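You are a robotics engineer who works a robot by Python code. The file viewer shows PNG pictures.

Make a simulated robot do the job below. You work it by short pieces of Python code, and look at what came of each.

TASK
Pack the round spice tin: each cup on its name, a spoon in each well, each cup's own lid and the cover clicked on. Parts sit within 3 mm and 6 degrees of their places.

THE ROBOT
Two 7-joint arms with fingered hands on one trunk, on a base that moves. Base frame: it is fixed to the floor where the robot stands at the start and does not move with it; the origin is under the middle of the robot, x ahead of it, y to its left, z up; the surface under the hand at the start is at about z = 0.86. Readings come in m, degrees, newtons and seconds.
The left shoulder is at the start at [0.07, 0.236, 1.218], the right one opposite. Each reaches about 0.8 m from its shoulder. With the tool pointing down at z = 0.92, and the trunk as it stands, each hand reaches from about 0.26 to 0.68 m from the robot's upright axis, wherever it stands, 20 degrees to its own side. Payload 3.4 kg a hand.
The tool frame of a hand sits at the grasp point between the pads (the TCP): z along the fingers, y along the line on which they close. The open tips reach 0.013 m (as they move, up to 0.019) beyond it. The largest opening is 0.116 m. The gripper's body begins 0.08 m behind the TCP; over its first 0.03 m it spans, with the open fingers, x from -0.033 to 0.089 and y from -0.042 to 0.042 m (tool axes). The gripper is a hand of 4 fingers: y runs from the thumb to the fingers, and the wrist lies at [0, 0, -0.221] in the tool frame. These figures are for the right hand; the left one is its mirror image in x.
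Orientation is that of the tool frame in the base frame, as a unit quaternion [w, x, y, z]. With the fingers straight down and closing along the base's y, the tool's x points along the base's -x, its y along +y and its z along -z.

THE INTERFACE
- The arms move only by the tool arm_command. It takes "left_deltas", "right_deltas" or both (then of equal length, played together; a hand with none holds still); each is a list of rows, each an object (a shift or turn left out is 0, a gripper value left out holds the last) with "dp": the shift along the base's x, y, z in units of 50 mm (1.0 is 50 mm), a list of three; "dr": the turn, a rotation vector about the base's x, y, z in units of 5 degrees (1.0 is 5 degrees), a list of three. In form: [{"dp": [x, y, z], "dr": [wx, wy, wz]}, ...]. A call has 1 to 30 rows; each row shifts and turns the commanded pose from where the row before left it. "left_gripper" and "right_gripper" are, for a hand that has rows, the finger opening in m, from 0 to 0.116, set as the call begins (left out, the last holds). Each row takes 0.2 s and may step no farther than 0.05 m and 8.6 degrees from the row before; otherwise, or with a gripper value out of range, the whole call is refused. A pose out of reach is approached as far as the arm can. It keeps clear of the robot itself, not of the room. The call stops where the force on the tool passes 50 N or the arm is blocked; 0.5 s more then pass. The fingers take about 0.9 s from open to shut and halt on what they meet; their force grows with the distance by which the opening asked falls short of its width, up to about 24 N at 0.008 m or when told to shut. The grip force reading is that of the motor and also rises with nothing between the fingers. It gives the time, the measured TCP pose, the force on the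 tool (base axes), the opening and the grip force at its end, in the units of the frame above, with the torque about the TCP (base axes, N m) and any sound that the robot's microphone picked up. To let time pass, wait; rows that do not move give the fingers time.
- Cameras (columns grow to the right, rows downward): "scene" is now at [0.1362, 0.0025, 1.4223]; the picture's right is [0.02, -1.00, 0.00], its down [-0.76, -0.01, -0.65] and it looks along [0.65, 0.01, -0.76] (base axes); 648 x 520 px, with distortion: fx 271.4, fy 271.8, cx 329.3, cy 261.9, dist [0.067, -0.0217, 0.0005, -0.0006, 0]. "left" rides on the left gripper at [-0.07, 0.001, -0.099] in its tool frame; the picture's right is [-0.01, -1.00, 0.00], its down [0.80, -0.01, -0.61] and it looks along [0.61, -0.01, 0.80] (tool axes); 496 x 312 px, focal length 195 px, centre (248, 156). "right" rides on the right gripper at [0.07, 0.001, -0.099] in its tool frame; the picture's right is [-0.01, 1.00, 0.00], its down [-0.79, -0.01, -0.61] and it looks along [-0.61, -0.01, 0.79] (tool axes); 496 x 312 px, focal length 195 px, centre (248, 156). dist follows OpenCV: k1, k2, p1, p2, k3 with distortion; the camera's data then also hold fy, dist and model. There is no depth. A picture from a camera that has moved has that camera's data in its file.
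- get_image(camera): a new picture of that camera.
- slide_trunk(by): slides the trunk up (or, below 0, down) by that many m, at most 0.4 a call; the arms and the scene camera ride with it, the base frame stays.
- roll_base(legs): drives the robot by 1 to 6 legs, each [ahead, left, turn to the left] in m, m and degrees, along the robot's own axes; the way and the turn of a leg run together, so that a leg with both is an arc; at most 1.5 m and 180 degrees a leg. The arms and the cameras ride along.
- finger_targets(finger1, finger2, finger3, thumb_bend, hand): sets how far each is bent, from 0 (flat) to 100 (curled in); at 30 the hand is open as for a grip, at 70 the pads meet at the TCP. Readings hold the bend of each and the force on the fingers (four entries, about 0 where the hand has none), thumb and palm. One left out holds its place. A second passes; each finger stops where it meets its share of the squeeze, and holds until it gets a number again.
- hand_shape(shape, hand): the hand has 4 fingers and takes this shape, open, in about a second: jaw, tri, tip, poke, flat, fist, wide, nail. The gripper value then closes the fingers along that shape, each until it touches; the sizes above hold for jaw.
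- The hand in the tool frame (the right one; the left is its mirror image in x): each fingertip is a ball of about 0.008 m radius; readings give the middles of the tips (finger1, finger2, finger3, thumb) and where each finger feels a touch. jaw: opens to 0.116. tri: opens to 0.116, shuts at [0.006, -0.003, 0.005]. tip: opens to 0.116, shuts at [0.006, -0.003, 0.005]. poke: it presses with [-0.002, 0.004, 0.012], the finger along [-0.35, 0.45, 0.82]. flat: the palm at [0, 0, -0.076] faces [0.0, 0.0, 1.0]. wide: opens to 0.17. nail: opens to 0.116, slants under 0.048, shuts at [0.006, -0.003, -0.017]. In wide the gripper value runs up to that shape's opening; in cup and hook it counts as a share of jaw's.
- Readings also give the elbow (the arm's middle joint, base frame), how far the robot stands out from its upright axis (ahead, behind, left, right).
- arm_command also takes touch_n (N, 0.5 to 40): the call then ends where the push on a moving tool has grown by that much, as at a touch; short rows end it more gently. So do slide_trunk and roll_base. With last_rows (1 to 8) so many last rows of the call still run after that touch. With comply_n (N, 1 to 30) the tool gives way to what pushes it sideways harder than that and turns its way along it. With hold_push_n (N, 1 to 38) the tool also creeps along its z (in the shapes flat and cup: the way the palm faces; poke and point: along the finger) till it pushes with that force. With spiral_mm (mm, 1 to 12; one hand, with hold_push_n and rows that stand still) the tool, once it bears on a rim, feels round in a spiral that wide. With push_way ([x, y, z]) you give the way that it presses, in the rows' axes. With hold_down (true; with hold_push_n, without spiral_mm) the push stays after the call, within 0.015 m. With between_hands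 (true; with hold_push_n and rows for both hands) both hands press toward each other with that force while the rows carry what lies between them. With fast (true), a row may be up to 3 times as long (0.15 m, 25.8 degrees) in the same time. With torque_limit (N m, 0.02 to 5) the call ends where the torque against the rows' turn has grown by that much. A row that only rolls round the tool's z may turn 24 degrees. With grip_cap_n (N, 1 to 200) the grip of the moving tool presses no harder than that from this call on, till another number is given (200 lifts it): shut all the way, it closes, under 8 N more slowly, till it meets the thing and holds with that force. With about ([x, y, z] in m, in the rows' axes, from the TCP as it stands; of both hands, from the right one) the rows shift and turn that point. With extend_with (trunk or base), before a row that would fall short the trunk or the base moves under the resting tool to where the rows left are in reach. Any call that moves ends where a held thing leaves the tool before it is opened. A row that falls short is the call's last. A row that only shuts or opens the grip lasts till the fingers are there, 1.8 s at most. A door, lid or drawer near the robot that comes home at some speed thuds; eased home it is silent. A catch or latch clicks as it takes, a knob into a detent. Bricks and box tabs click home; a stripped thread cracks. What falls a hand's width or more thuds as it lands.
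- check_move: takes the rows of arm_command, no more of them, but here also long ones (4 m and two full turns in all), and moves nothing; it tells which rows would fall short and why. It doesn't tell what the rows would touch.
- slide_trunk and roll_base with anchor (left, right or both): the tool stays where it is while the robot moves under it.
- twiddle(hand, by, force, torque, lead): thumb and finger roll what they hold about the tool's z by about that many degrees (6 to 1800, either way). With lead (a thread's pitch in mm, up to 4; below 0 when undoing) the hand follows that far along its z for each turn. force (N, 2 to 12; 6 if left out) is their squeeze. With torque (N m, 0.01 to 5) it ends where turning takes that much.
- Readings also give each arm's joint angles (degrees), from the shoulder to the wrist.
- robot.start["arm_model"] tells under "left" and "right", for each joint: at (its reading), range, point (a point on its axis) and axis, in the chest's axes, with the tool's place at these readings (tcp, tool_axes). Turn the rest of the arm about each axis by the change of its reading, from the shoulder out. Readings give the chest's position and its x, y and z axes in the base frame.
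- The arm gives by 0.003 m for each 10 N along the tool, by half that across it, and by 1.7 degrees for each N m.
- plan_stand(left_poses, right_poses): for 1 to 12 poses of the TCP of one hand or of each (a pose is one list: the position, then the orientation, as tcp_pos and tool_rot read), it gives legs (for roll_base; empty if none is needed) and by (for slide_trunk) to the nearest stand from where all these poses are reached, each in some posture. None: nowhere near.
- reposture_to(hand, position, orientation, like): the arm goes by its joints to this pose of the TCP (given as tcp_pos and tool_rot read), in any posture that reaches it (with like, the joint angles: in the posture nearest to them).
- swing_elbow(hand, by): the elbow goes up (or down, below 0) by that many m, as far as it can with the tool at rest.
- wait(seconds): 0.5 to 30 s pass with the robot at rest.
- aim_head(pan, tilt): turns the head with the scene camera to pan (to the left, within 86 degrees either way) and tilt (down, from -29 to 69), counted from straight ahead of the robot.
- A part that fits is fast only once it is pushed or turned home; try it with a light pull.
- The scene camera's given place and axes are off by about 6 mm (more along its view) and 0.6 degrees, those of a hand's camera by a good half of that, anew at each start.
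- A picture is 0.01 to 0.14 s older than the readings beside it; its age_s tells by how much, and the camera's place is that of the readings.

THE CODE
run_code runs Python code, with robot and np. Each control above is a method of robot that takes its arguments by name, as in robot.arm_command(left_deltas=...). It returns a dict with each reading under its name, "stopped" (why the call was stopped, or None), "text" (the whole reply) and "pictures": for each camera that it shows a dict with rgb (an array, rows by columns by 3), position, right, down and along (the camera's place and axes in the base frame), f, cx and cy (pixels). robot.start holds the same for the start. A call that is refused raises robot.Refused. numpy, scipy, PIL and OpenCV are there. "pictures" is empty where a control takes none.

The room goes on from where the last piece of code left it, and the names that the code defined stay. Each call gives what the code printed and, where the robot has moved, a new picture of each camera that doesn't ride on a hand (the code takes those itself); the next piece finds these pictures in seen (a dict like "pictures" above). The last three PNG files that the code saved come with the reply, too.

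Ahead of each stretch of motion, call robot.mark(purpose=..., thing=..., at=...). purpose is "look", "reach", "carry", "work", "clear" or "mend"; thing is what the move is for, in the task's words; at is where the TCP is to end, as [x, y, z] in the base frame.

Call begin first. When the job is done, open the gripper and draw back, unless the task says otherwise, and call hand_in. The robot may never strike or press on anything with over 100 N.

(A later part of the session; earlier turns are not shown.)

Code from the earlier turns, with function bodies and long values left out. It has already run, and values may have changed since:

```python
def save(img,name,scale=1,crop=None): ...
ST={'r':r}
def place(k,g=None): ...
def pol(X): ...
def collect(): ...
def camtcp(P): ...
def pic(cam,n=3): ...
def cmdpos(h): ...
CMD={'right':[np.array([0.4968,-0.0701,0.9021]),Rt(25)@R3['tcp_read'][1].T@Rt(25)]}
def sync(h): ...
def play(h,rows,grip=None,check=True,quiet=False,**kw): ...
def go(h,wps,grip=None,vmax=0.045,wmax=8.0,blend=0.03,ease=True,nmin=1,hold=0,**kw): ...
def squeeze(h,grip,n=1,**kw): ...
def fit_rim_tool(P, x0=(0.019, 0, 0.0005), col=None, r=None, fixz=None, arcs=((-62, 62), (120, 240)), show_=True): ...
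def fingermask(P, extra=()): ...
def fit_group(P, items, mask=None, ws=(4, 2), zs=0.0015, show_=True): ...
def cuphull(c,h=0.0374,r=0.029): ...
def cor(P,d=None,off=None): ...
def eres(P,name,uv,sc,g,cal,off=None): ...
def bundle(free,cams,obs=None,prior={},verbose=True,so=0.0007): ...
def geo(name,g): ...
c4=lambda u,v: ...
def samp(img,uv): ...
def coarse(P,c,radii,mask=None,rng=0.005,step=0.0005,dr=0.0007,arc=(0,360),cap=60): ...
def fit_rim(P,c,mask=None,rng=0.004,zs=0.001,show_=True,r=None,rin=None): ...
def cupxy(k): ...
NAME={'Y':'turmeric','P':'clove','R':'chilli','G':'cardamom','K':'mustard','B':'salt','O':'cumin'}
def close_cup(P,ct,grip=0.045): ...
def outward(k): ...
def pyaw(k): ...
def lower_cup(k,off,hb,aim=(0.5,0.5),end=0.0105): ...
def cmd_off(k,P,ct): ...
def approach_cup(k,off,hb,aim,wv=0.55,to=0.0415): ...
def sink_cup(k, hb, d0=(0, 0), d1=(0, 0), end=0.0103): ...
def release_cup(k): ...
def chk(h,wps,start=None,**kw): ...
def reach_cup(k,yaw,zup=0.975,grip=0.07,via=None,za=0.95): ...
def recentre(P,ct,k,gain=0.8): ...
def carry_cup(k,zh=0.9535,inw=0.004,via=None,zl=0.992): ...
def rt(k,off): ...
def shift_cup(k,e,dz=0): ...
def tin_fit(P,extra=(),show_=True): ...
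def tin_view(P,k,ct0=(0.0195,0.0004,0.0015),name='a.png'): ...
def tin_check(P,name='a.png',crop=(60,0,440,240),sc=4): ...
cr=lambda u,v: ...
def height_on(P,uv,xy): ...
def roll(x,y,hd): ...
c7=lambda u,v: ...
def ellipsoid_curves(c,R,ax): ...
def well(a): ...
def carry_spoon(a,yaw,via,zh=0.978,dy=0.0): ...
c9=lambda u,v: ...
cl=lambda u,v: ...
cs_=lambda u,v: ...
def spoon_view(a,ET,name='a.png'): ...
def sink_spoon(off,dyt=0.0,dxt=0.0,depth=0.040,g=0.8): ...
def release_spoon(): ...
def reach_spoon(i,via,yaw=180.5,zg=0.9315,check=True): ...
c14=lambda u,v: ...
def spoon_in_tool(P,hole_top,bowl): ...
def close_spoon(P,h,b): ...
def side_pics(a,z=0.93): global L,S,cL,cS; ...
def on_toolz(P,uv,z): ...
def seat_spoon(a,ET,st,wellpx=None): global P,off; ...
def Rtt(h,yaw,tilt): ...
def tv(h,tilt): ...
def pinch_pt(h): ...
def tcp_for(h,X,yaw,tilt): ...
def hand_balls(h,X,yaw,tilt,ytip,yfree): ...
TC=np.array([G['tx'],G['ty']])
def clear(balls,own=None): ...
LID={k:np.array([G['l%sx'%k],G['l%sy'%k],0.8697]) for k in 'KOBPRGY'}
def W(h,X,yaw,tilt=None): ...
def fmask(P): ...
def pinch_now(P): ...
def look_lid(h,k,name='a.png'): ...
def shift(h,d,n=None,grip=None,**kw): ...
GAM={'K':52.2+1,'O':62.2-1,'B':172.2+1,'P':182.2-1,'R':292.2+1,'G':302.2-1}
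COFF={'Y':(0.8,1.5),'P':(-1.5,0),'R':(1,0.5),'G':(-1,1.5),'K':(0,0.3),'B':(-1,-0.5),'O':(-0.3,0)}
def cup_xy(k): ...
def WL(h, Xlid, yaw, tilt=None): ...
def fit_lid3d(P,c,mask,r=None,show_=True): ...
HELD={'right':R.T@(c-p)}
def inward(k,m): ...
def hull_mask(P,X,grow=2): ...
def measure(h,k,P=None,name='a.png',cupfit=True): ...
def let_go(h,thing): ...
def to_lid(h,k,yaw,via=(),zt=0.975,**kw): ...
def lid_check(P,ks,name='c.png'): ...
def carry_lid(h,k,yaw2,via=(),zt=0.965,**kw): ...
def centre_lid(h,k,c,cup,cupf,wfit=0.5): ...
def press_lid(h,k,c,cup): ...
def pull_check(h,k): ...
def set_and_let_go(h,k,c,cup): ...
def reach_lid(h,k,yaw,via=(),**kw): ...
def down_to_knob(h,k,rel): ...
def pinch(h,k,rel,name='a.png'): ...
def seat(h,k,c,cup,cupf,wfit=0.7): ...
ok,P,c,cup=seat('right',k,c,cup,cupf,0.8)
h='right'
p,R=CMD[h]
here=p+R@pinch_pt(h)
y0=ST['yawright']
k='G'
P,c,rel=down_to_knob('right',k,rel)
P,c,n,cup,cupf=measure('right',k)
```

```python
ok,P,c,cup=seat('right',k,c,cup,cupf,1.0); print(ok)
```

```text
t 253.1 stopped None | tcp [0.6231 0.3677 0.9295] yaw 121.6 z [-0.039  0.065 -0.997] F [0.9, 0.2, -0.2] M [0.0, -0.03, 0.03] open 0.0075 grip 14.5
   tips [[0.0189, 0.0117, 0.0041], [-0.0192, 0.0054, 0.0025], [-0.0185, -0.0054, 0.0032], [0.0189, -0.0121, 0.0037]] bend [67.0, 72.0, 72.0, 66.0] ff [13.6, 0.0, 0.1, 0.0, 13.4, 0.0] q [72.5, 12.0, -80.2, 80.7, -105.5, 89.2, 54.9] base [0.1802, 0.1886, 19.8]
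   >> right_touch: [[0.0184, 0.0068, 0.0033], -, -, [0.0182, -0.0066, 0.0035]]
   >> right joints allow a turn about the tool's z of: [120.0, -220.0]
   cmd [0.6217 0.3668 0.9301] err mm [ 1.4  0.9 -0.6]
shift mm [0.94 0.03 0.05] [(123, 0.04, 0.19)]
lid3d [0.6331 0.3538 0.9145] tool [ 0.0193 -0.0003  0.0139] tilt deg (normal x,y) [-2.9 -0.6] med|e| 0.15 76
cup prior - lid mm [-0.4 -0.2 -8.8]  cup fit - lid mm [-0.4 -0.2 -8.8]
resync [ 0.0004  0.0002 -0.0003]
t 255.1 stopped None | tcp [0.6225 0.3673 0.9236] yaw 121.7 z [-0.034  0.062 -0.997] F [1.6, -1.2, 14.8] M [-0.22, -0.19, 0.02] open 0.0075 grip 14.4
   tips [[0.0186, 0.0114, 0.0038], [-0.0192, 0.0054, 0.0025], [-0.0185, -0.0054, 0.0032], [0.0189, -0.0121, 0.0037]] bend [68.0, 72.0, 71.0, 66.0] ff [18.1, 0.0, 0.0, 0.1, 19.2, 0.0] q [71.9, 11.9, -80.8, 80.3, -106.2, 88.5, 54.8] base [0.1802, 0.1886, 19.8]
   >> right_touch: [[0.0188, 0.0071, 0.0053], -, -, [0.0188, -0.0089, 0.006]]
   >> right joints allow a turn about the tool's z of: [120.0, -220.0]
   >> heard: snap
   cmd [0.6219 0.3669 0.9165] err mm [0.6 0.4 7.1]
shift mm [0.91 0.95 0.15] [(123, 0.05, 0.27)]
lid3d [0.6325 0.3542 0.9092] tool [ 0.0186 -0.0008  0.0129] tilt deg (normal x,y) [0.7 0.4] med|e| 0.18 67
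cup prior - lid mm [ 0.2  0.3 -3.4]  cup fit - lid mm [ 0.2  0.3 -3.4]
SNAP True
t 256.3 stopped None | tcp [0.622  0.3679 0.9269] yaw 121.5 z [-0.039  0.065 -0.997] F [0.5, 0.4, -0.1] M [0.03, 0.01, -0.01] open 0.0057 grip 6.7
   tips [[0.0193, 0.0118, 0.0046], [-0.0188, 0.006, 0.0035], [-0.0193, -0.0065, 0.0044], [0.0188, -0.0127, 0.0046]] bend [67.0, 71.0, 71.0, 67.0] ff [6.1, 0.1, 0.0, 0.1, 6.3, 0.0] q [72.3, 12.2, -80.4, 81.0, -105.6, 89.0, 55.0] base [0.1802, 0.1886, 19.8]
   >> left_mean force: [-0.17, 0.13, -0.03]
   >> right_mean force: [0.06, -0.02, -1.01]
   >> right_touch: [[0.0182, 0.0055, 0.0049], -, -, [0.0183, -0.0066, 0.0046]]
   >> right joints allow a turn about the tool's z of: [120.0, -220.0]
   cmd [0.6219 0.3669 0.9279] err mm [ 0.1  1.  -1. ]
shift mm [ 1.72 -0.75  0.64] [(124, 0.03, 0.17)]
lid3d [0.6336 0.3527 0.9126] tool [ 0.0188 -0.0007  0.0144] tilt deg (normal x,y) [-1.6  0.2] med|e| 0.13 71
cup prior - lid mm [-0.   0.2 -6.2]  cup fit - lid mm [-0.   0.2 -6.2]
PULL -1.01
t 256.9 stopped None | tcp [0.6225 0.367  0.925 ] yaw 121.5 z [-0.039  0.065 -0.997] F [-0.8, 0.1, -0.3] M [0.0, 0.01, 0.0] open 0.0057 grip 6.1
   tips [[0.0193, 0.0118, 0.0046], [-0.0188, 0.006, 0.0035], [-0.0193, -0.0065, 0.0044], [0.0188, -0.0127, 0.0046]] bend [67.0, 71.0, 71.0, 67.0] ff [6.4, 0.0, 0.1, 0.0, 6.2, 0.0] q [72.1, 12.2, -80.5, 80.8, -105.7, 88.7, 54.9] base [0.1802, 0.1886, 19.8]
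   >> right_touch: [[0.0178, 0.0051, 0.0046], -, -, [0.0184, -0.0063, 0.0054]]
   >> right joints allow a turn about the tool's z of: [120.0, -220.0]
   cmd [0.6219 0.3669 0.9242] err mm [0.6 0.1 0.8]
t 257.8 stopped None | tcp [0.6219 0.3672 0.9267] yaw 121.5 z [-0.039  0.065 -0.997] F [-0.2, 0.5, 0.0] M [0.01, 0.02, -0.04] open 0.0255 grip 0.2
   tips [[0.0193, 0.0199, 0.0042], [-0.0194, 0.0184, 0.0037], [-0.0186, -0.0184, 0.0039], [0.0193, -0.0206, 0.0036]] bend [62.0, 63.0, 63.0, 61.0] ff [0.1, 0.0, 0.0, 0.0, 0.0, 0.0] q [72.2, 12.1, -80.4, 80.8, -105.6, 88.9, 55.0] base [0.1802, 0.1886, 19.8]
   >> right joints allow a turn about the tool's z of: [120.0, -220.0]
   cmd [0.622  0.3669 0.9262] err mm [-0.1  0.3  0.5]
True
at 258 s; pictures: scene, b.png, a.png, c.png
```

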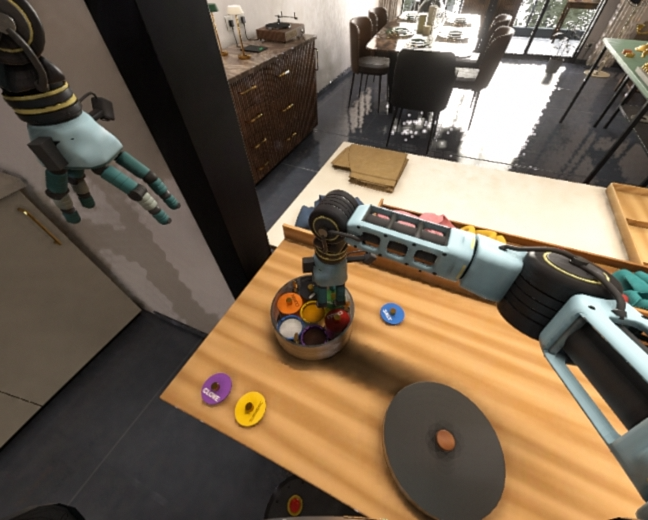

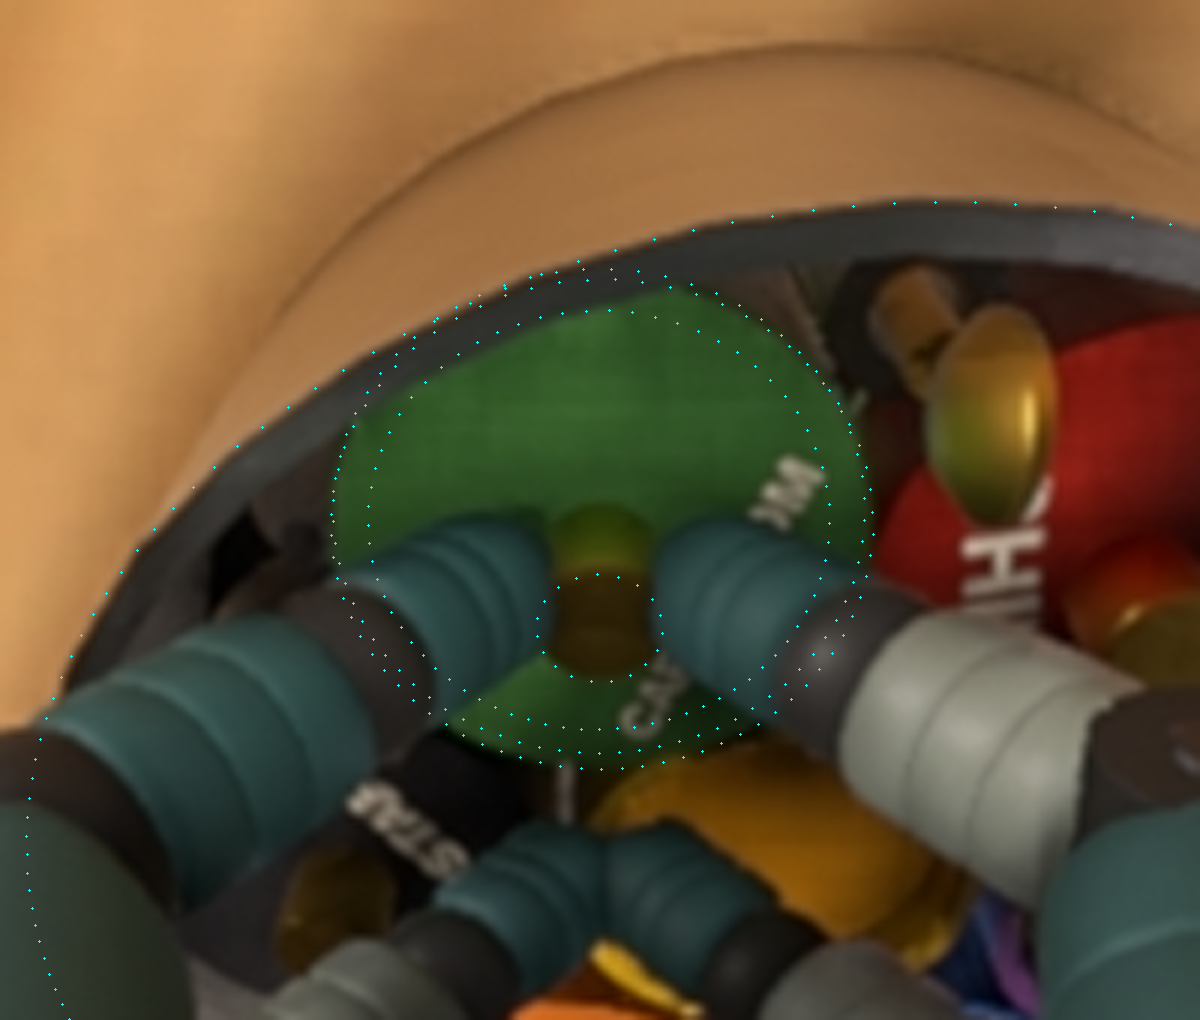

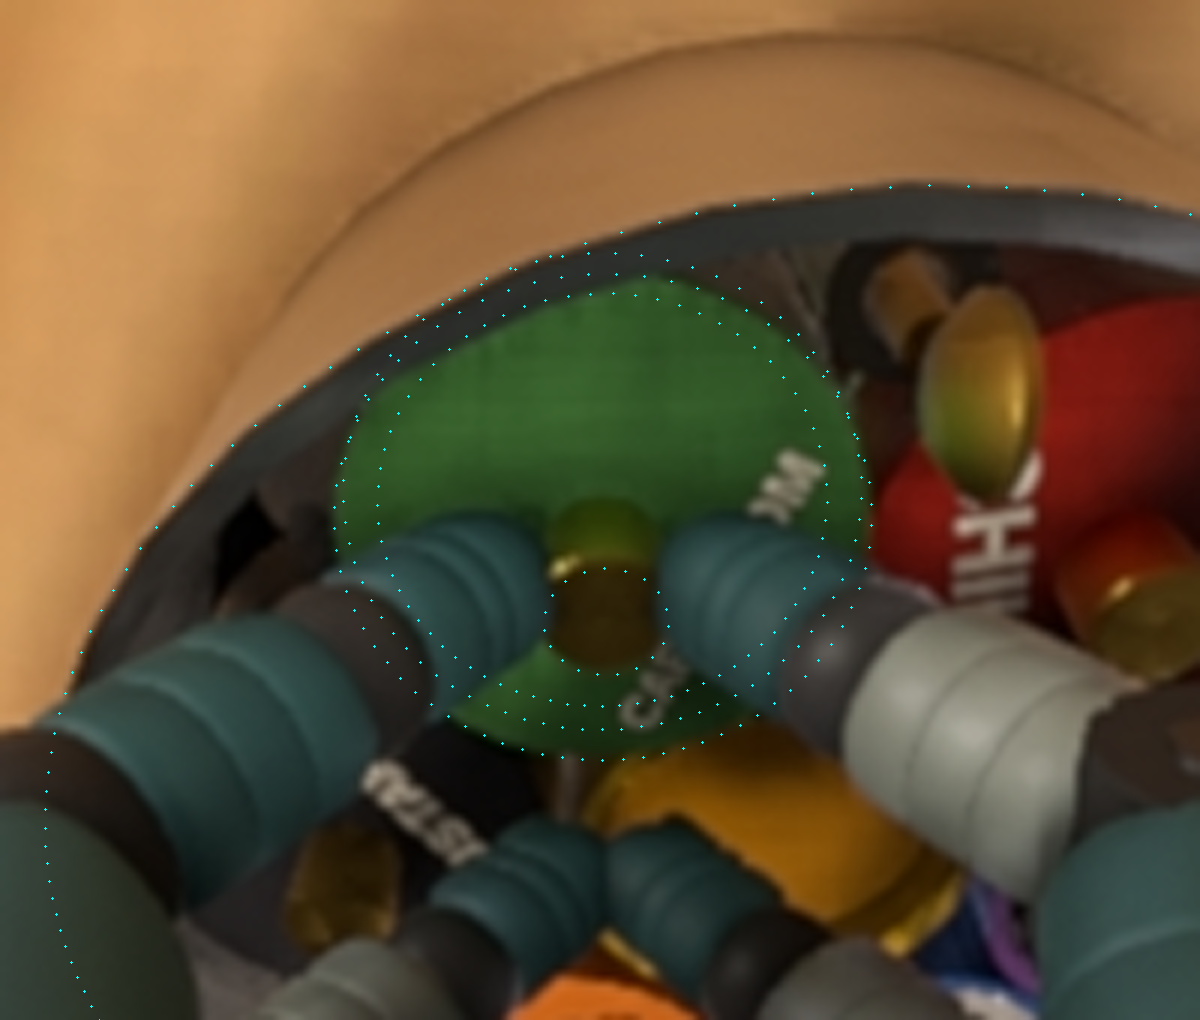

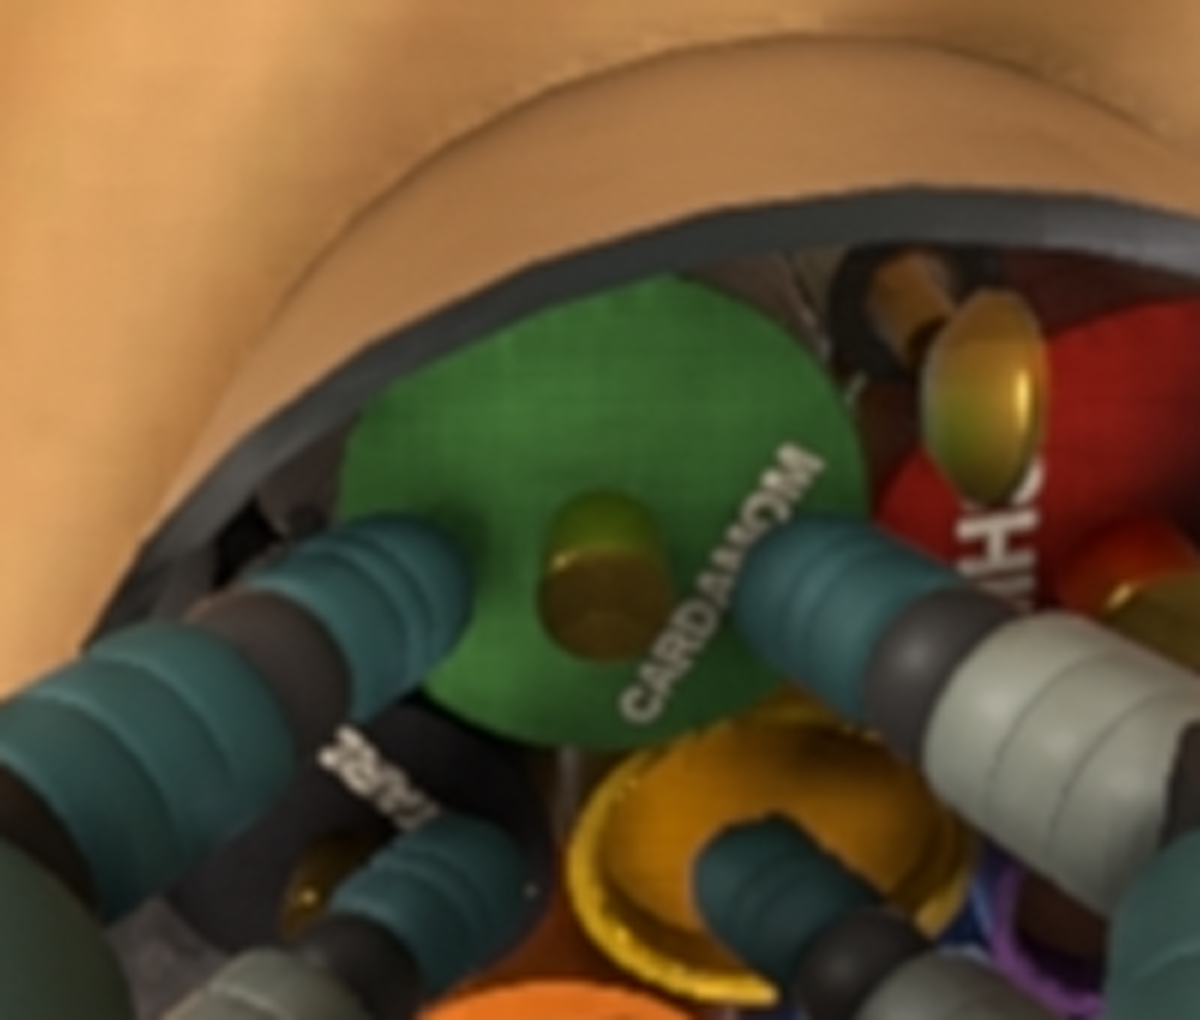

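```python
k='Y'
def down_to_knob(h,k,rel):
    r=shift(h,[rel[0]*0.7,rel[1]*0.7,rel[2]+0.0126],2)
    return look_lid(h,k,'b.png')
P,c,rel=reach_lid('right',k,165,via=[([0.46,0.40,0.975],150)])
P,c,rel=down_to_knob('right',k,rel)
```

```text
t 260.4 stopped None | tcp [0.3592 0.4272 0.9052] yaw 165.5 z [-0.078  0.022 -0.997] F [0.2, 0.7, -0.6] M [0.03, -0.02, -0.03] open 0.0233 grip 0.2
   tips [[0.0195, 0.0213, 0.0046], [-0.0191, 0.0199, 0.0056], [-0.019, -0.0199, 0.0055], [0.0184, -0.0201, 0.0047]] bend [61.0, 62.0, 61.0, 62.0] ff [0.0, 0.0, 0.1, 0.1, 0.0, 0.0] q [69.0, -12.8, -93.6, 91.7, -107.6, 88.2, 49.1] base [0.1802, 0.1886, 19.8]
   >> right joints allow a turn about the tool's z of: [130.0, -220.0]
   cmd [0.3601 0.4282 0.9033] err mm [-0.9 -1.   1.9]
rim world [0.3784 0.425  0.8707] tool [ 0.0218 -0.0013  0.0349] med|e| 0.17 89
lid top rel. pinch point mm [  0.6   1.1 -31.3]
t 261.3 stopped None | tcp [0.3596 0.4292 0.8855] yaw 165.5 z [-0.08   0.022 -0.997] F [-0.2, 0.0, 0.1] M [-0.01, 0.03, 0.01] open 0.0233 grip 0.1
   tips [[0.0195, 0.0213, 0.0046], [-0.0191, 0.0199, 0.0056], [-0.019, -0.0199, 0.0055], [0.0184, -0.0201, 0.0047]] bend [61.0, 62.0, 61.0, 62.0] ff [0.0, 0.0, 0.0, 0.0, 0.0, 0.0] q [67.5, -13.1, -95.7, 89.6, -108.9, 86.0, 48.1] base [0.1802, 0.1886, 19.8]
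   >> right joints allow a turn about the tool's z of: [130.0, -220.0]
   cmd [0.3606 0.429  0.8846] err mm [-1.   0.2  0.9]
rim world [0.3783 0.4226 0.8711] tool [0.0208 0.0009 0.015 ] med|e| 0.14 86
lid top rel. pinch point mm [  0.6  -1.1 -11.4]
at 261 s; pictures: scene, a.png, b.png
```

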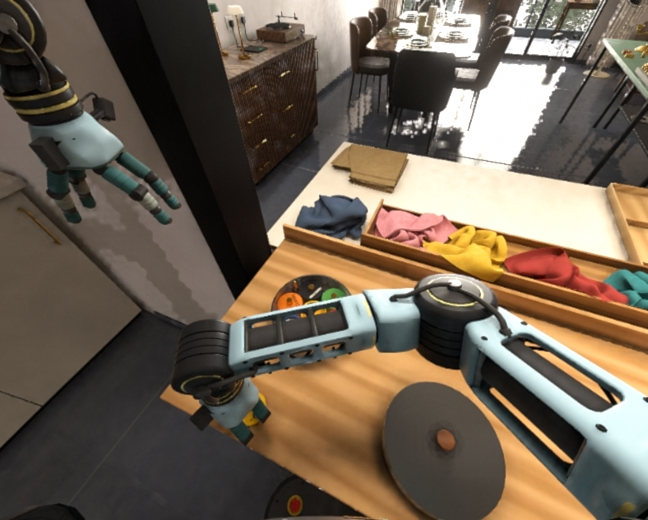

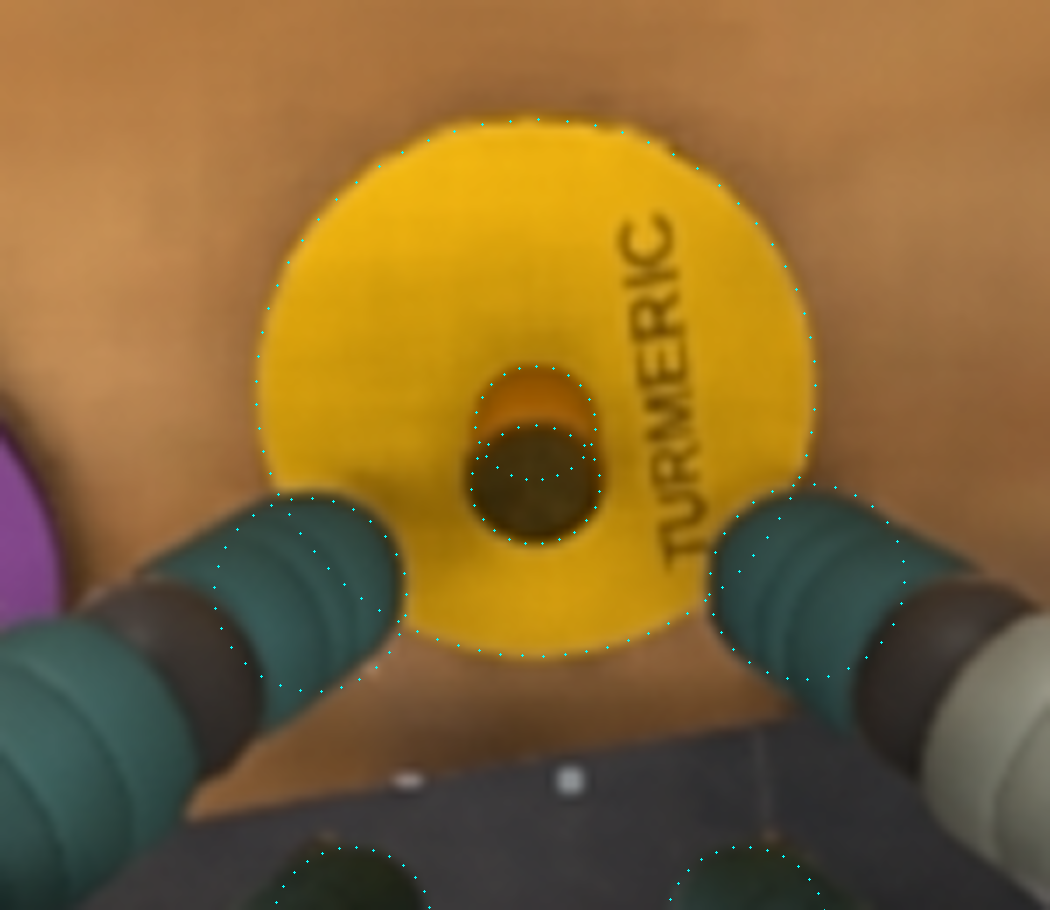

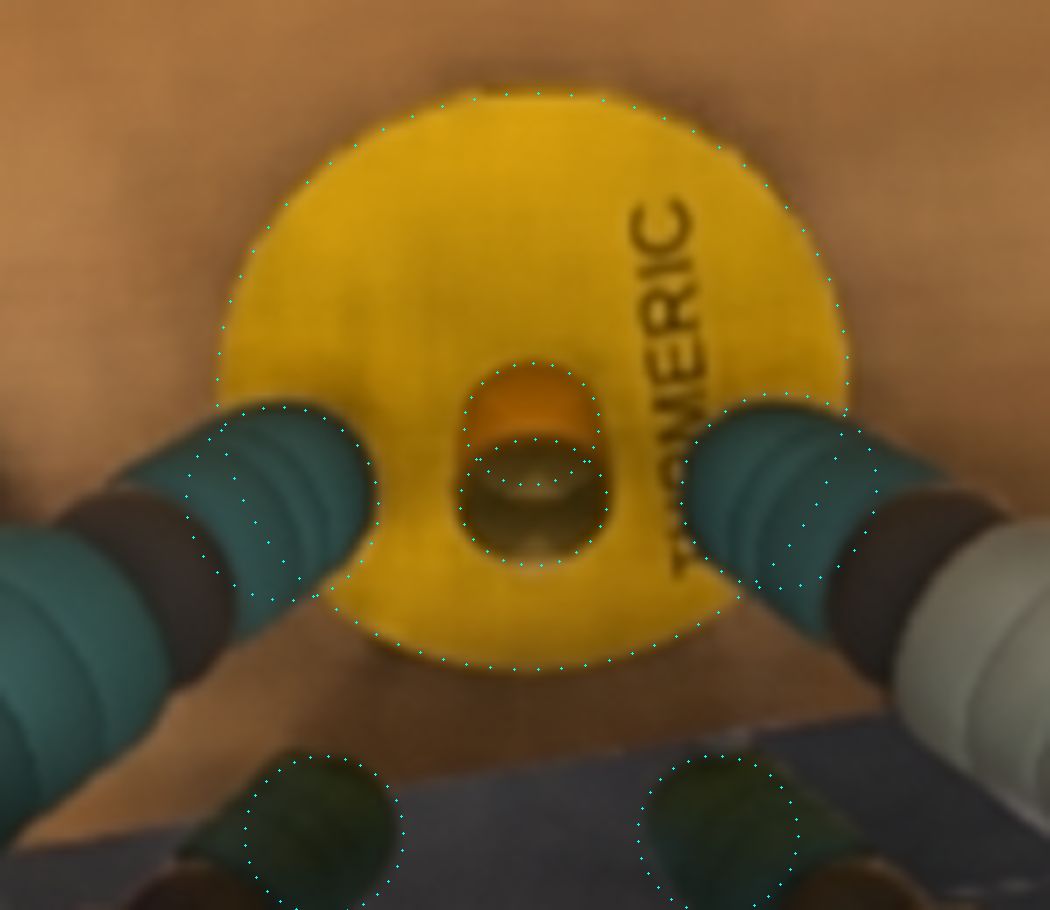

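```python
def inward(k,m):
    if k=='Y': return m*np.array([np.cos(np.radians(207)),np.sin(np.radians(207))])
    u=TC-place(k); return u/np.linalg.norm(u)*m
P,c,n=pinch('right',k,rel,'b.png')
r=carry_lid('right',k,207,via=[([0.44,0.41,0.965],182)],vmax=0.04)
P,c,n,cup,cupf=measure('right',k)
```

```text
t 262.8 stopped None | tcp [0.3584 0.429  0.8859] yaw 165.5 z [-0.08   0.022 -0.997] F [-0.4, 0.0, 0.7] M [-0.02, 0.01, -0.04] open 0.0038 grip 14.6
   tips [[0.0193, 0.0135, 0.0053], [-0.0185, 0.0051, 0.0021], [-0.0191, -0.0052, 0.0035], [0.0187, -0.0103, 0.004]] bend [66.0, 72.0, 71.0, 69.0] ff [13.8, 0.0, 0.1, 0.0, 13.9, 0.0] q [67.5, -13.2, -95.8, 89.6, -109.0, 85.9, 48.1] base [0.1802, 0.1886, 19.8]
   >> left_mean force: [-0.11, 0.05, 0.04]
   >> right_mean force: [-0.08, -0.18, 0.08]
   >> right_touch: [[0.0187, 0.009, 0.0048], -, -, [0.0189, -0.0037, 0.0044]]
   >> right joints allow a turn about the tool's z of: [130.0, -220.0]
   cmd [0.3606 0.429  0.8846] err mm [-2.2  0.   1.3]
lid3d [0.3778 0.4234 0.8708] tool [0.0208 0.0022 0.0149] tilt deg (normal x,y) [ 0.6 -0.9] med|e| 0.11 108
t 265.3 stopped None | tcp [0.5587 0.3774 0.9402] yaw -152.3 z [-0.079 -0.038 -0.996] F [0.4, 0.8, 0.0] M [0.02, -0.03, 0.01] open 0.0037 grip 13.8
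   tips [[0.0193, 0.0135, 0.0053], [-0.0185, 0.0051, 0.0021], [-0.0191, -0.0052, 0.0035], [0.0187, -0.0103, 0.004]] bend [66.0, 72.0, 71.0, 69.0] ff [13.5, 0.0, 0.0, 0.0, 13.8, 0.0] q [76.8, 6.3, -86.0, 83.6, -98.9, 92.6, -21.0] base [0.1802, 0.1886, 19.8]
   >> right_touch: [[0.019, 0.009, 0.0047], -, -, [0.0184, -0.0055, 0.0037]]
   >> right joints allow a turn about the tool's z of: [200.0, -150.0]
   cmd [0.5623 0.3765 0.9366] err mm [-3.6  0.9  3.6]
shift mm [ 0.69  0.41 -0.74] [(76, 0.02, 0.14)]
lid3d [0.5779 0.3845 0.9235] tool [0.0211 0.002  0.0137] tilt deg (normal x,y) [ 1.3 -0.6] med|e| 0.17 107
cup fit vs prior mm [ 0.9 -0.4] n 74 med|e| 0.15
cup prior - lid mm [  7.8   1.6 -18.5]  cup fit - lid mm [  8.8   1.1 -18.5]
at 265 s; pictures: scene, b.png, a.png
```

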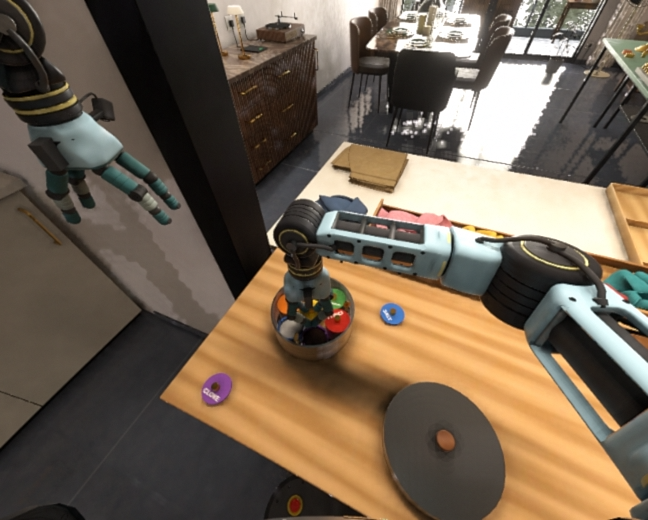

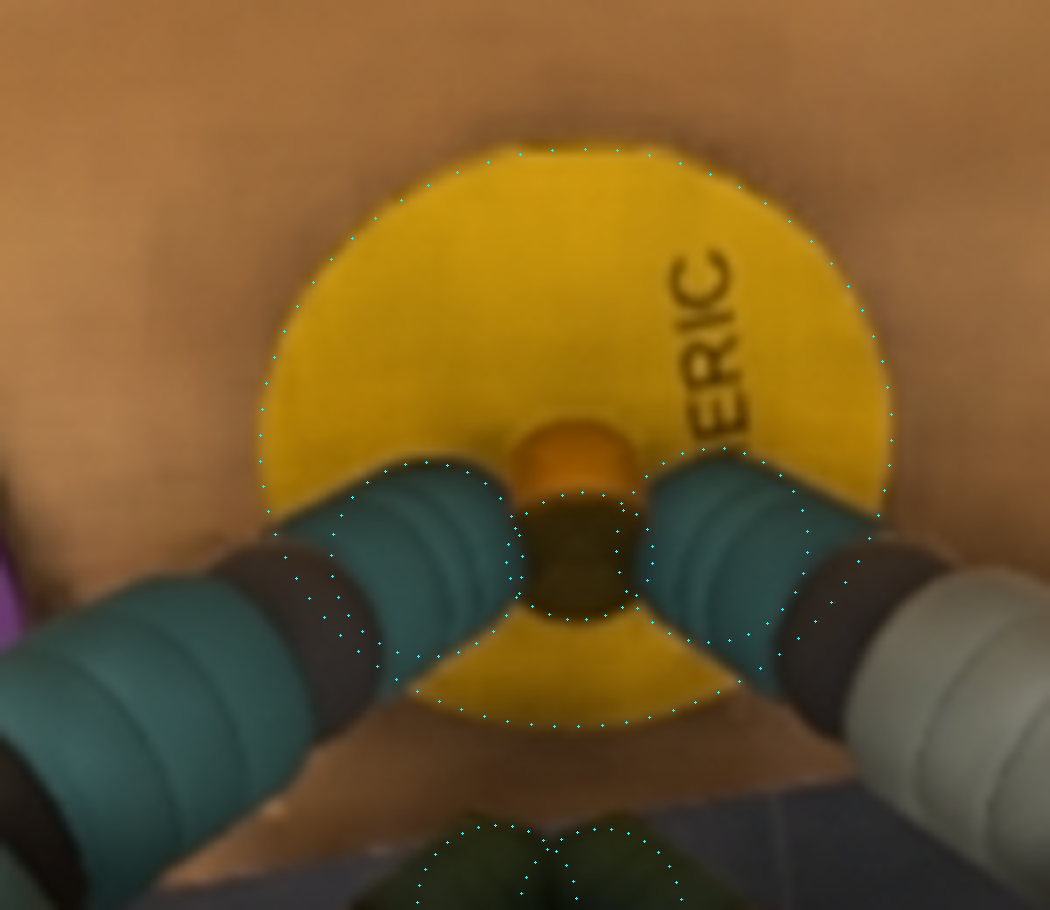

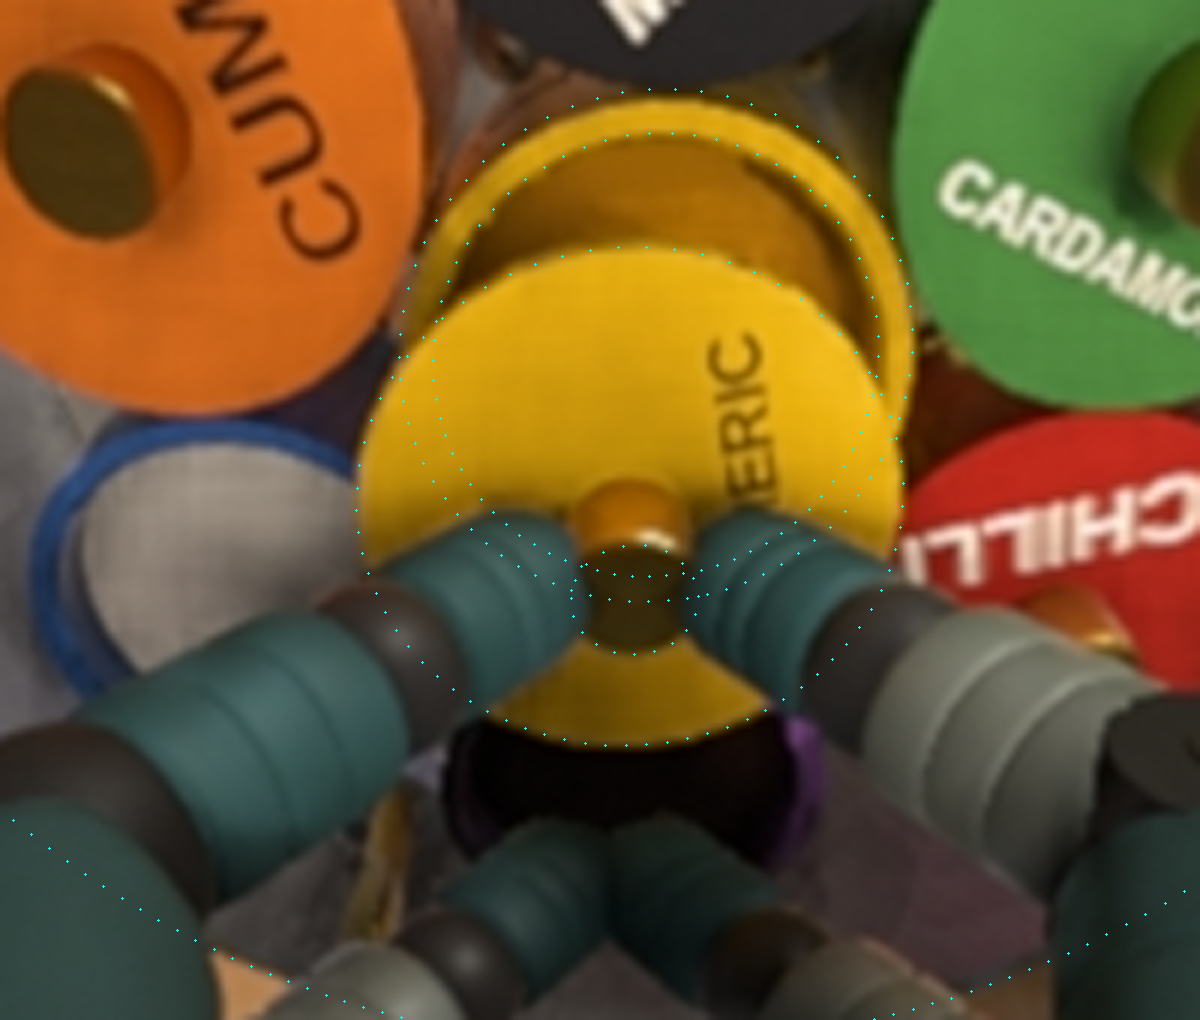

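```python
def set_and_let_go(h,k,c,cup):
    dz=(cup-c)[2]+0.003; nominal=cup[:2]-np.array(COFF[k])/1000; off=c[:2]-nominal; print('off nominal mm',(off*1000).round(1))
    lat=-off*0.6 if np.linalg.norm(off)>0.0014 else np.zeros(2)
    r=shift(h,[*lat,min(-0.002,dz)-0.0005],1)
    p,R=CMD[h]; robot.mark(purpose='clear',thing=NAME[k]+' lid',at=[p[0],p[1],0.975])
    d=R@np.array([0,HELD[h][1]*0.5,0])+[0,0,0.002]
    r=play(h,[{'dp':(d/0.05).tolist()},{'dp':[0,0,0]}],0.0245,check=False)
    P=pic(h,3); save(P['rgb'],'c.png',6,(150,20,350,190)); ST['Plast']=P; return r
ok,P,c,cup=seat('right',k,c,cup,cupf,0.6); print(ok)
```

```text
t 266.3 stopped None | tcp [0.5675 0.3777 0.9274] yaw -152.4 z [-0.076 -0.035 -0.997] F [-0.2, 0.4, -0.4] M [0.01, 0.05, 0.0] open 0.0037 grip 13.9
   tips [[0.0193, 0.0135, 0.0053], [-0.0185, 0.0051, 0.0021], [-0.0191, -0.0052, 0.0035], [0.0187, -0.0103, 0.004]] bend [66.0, 72.0, 71.0, 69.0] ff [13.6, 0.1, 0.0, 0.1, 13.8, 0.0] q [76.0, 6.0, -86.7, 81.0, -99.7, 91.2, -23.1] base [0.1802, 0.1886, 19.8]
   >> right_touch: [[0.019, 0.009, 0.0044], -, -, [0.0193, -0.0054, 0.0039]]
   >> right joints allow a turn about the tool's z of: [200.0, -140.0]
   cmd [0.5698 0.3777 0.9269] err mm [-2.3 -0.   0.5]
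shift mm [ 1.98  0.19 -0.61] [(90, 0.0, 0.15)]
lid3d [0.5883 0.3853 0.9119] tool [0.0209 0.002  0.0137] tilt deg (normal x,y) [ 1.7 -1.2] med|e| 0.10 109
cup prior - lid mm [-0.7  0.3 -6.8]  cup fit - lid mm [-0.7  0.3 -6.8]
resync [-0.      0.      0.0071]
t 268.4 stopped stopped in row 7 (right hand): the force on the tool changed by as much as was asked; the commanded pose now lies on the row's line, as far along as the tool got | tcp [0.5702 0.3785 0.9248] yaw -152.2 z [-0.064 -0.034 -0.997] F [-2.6, 0.5, 4.9] M [0.05, -0.03, 0.02] open 0.004 grip 14.0
   tips [[0.019, 0.0124, 0.005], [-0.0185, 0.0051, 0.0021], [-0.0191, -0.0052, 0.0035], [0.0189, -0.01, 0.0052]] bend [66.0, 72.0, 71.0, 69.0] ff [15.2, 0.0, 0.0, 0.0, 17.1, 0.0] q [76.0, 6.1, -87.1, 81.1, -100.3, 90.7, -23.1] base [0.1802, 0.1886, 19.8]
   >> right_touch: [[0.0187, 0.008, 0.0038], -, -, [0.0191, -0.0047, 0.0049]]
   >> right joints allow a turn about the tool's z of: [200.0, -140.0]
   >> heard: snap
   >> stopped in row 7 (right hand): the force on the tool changed by as much as was asked; the commanded pose now lies on the row's line, as far along as the tool got
   cmd [0.5692 0.3779 0.9227] err mm [1.  0.6 2.1]
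shift mm [ 0.03  1.3  -0.28] [(94, -0.0, 0.13)]
lid3d [0.5869 0.3865 0.9097] tool [0.0202 0.0018 0.0136] tilt deg (normal x,y) [2.1 0.3] med|e| 0.09 108
cup prior - lid mm [-1.3  0.2 -4.2]  cup fit - lid mm [-1.3  0.2 -4.2]
SNAP True
t 269.6 stopped None | tcp [0.5702 0.3787 0.9283] yaw -152.2 z [-0.077 -0.04  -0.996] F [0.0, 0.8, -1.5] M [-0.02, 0.0, -0.01] open 0.0041 grip 14.3
   tips [[0.0188, 0.0145, 0.0048], [-0.0185, 0.0051, 0.0021], [-0.0191, -0.0052, 0.0035], [0.0187, -0.01, 0.004]] bend [66.0, 72.0, 71.0, 69.0] ff [14.1, 0.1, 0.1, 0.0, 14.4, 0.0] q [76.3, 6.0, -86.7, 80.9, -99.5, 91.4, -23.4] base [0.1802, 0.1886, 19.8]
   >> left_mean force: [-0.27, -0.09, 0.14]
   >> right_mean force: [-0.46, 0.09, -0.86]
   >> right_touch: [[0.0188, 0.0098, 0.0049], -, -, [0.019, -0.0048, 0.0037]]
   >> right joints allow a turn about the tool's z of: [200.0, -140.0]
   cmd [0.5692 0.3779 0.9302] err mm [ 1.   0.8 -1.9]
shift mm [ 0.09  0.38 -0.43] [(90, 0.02, 0.13)]
lid3d [0.5881 0.3852 0.9138] tool [0.0206 0.0018 0.0138] tilt deg (normal x,y) [ 3.4 -0.6] med|e| 0.08 109
cup prior - lid mm [-2.4  0.5 -8.6]  cup fit - lid mm [-2.4  0.5 -8.6]
PULL -0.86
off nominal mm [3.8 0.7]
t 270.2 stopped None | tcp [0.5665 0.3773 0.9245] yaw -152.2 z [-0.072 -0.041 -0.997] F [0.3, -0.2, 0.1] M [0.01, -0.01, -0.04] open 0.0041 grip 14.0
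   tips [[0.0188, 0.0145, 0.0048], [-0.0185, 0.0051, 0.0021], [-0.0191, -0.0052, 0.0035], [0.0187, -0.01, 0.004]] bend [66.0, 72.0, 71.0, 69.0] ff [14.3, 0.1, 0.0, 0.0, 14.4, 0.1] q [75.9, 6.0, -87.1, 81.2, -99.9, 91.0, -23.0] base [0.1802, 0.1886, 19.8]
   >> right_touch: [[0.0189, 0.0086, 0.0053], -, -, [0.0186, -0.0044, 0.0037]]
   >> right joints allow a turn about the tool's z of: [210.0, -150.0]
   cmd [0.567  0.3775 0.9241] err mm [-0.5 -0.2  0.4]
t 271.2 stopped None | tcp [0.5669 0.376  0.9261] yaw -152.2 z [-0.073 -0.037 -0.997] F [0.1, -0.3, 0.7] M [-0.01, 0.02, 0.01] open 0.0245 grip 0.0
   tips [[0.0192, 0.0225, 0.0053], [-0.0193, 0.0189, 0.0048], [-0.0187, -0.018, 0.0048], [0.0187, -0.0219, 0.0051]] bend [61.0, 63.0, 63.0, 61.0] ff [0.0, 0.0, 0.0, 0.0, 0.0, 0.1] q [76.0, 6.3, -87.0, 81.5, -99.8, 91.1, -23.0] base [0.1802, 0.1886, 19.8]
   >> right joints allow a turn about the tool's z of: [210.0, -150.0]
   cmd [0.5675 0.3765 0.9261] err mm [-0.6 -0.5 -0. ]
True
at 271 s; pictures: scene, b.png, a.png, c.png
```

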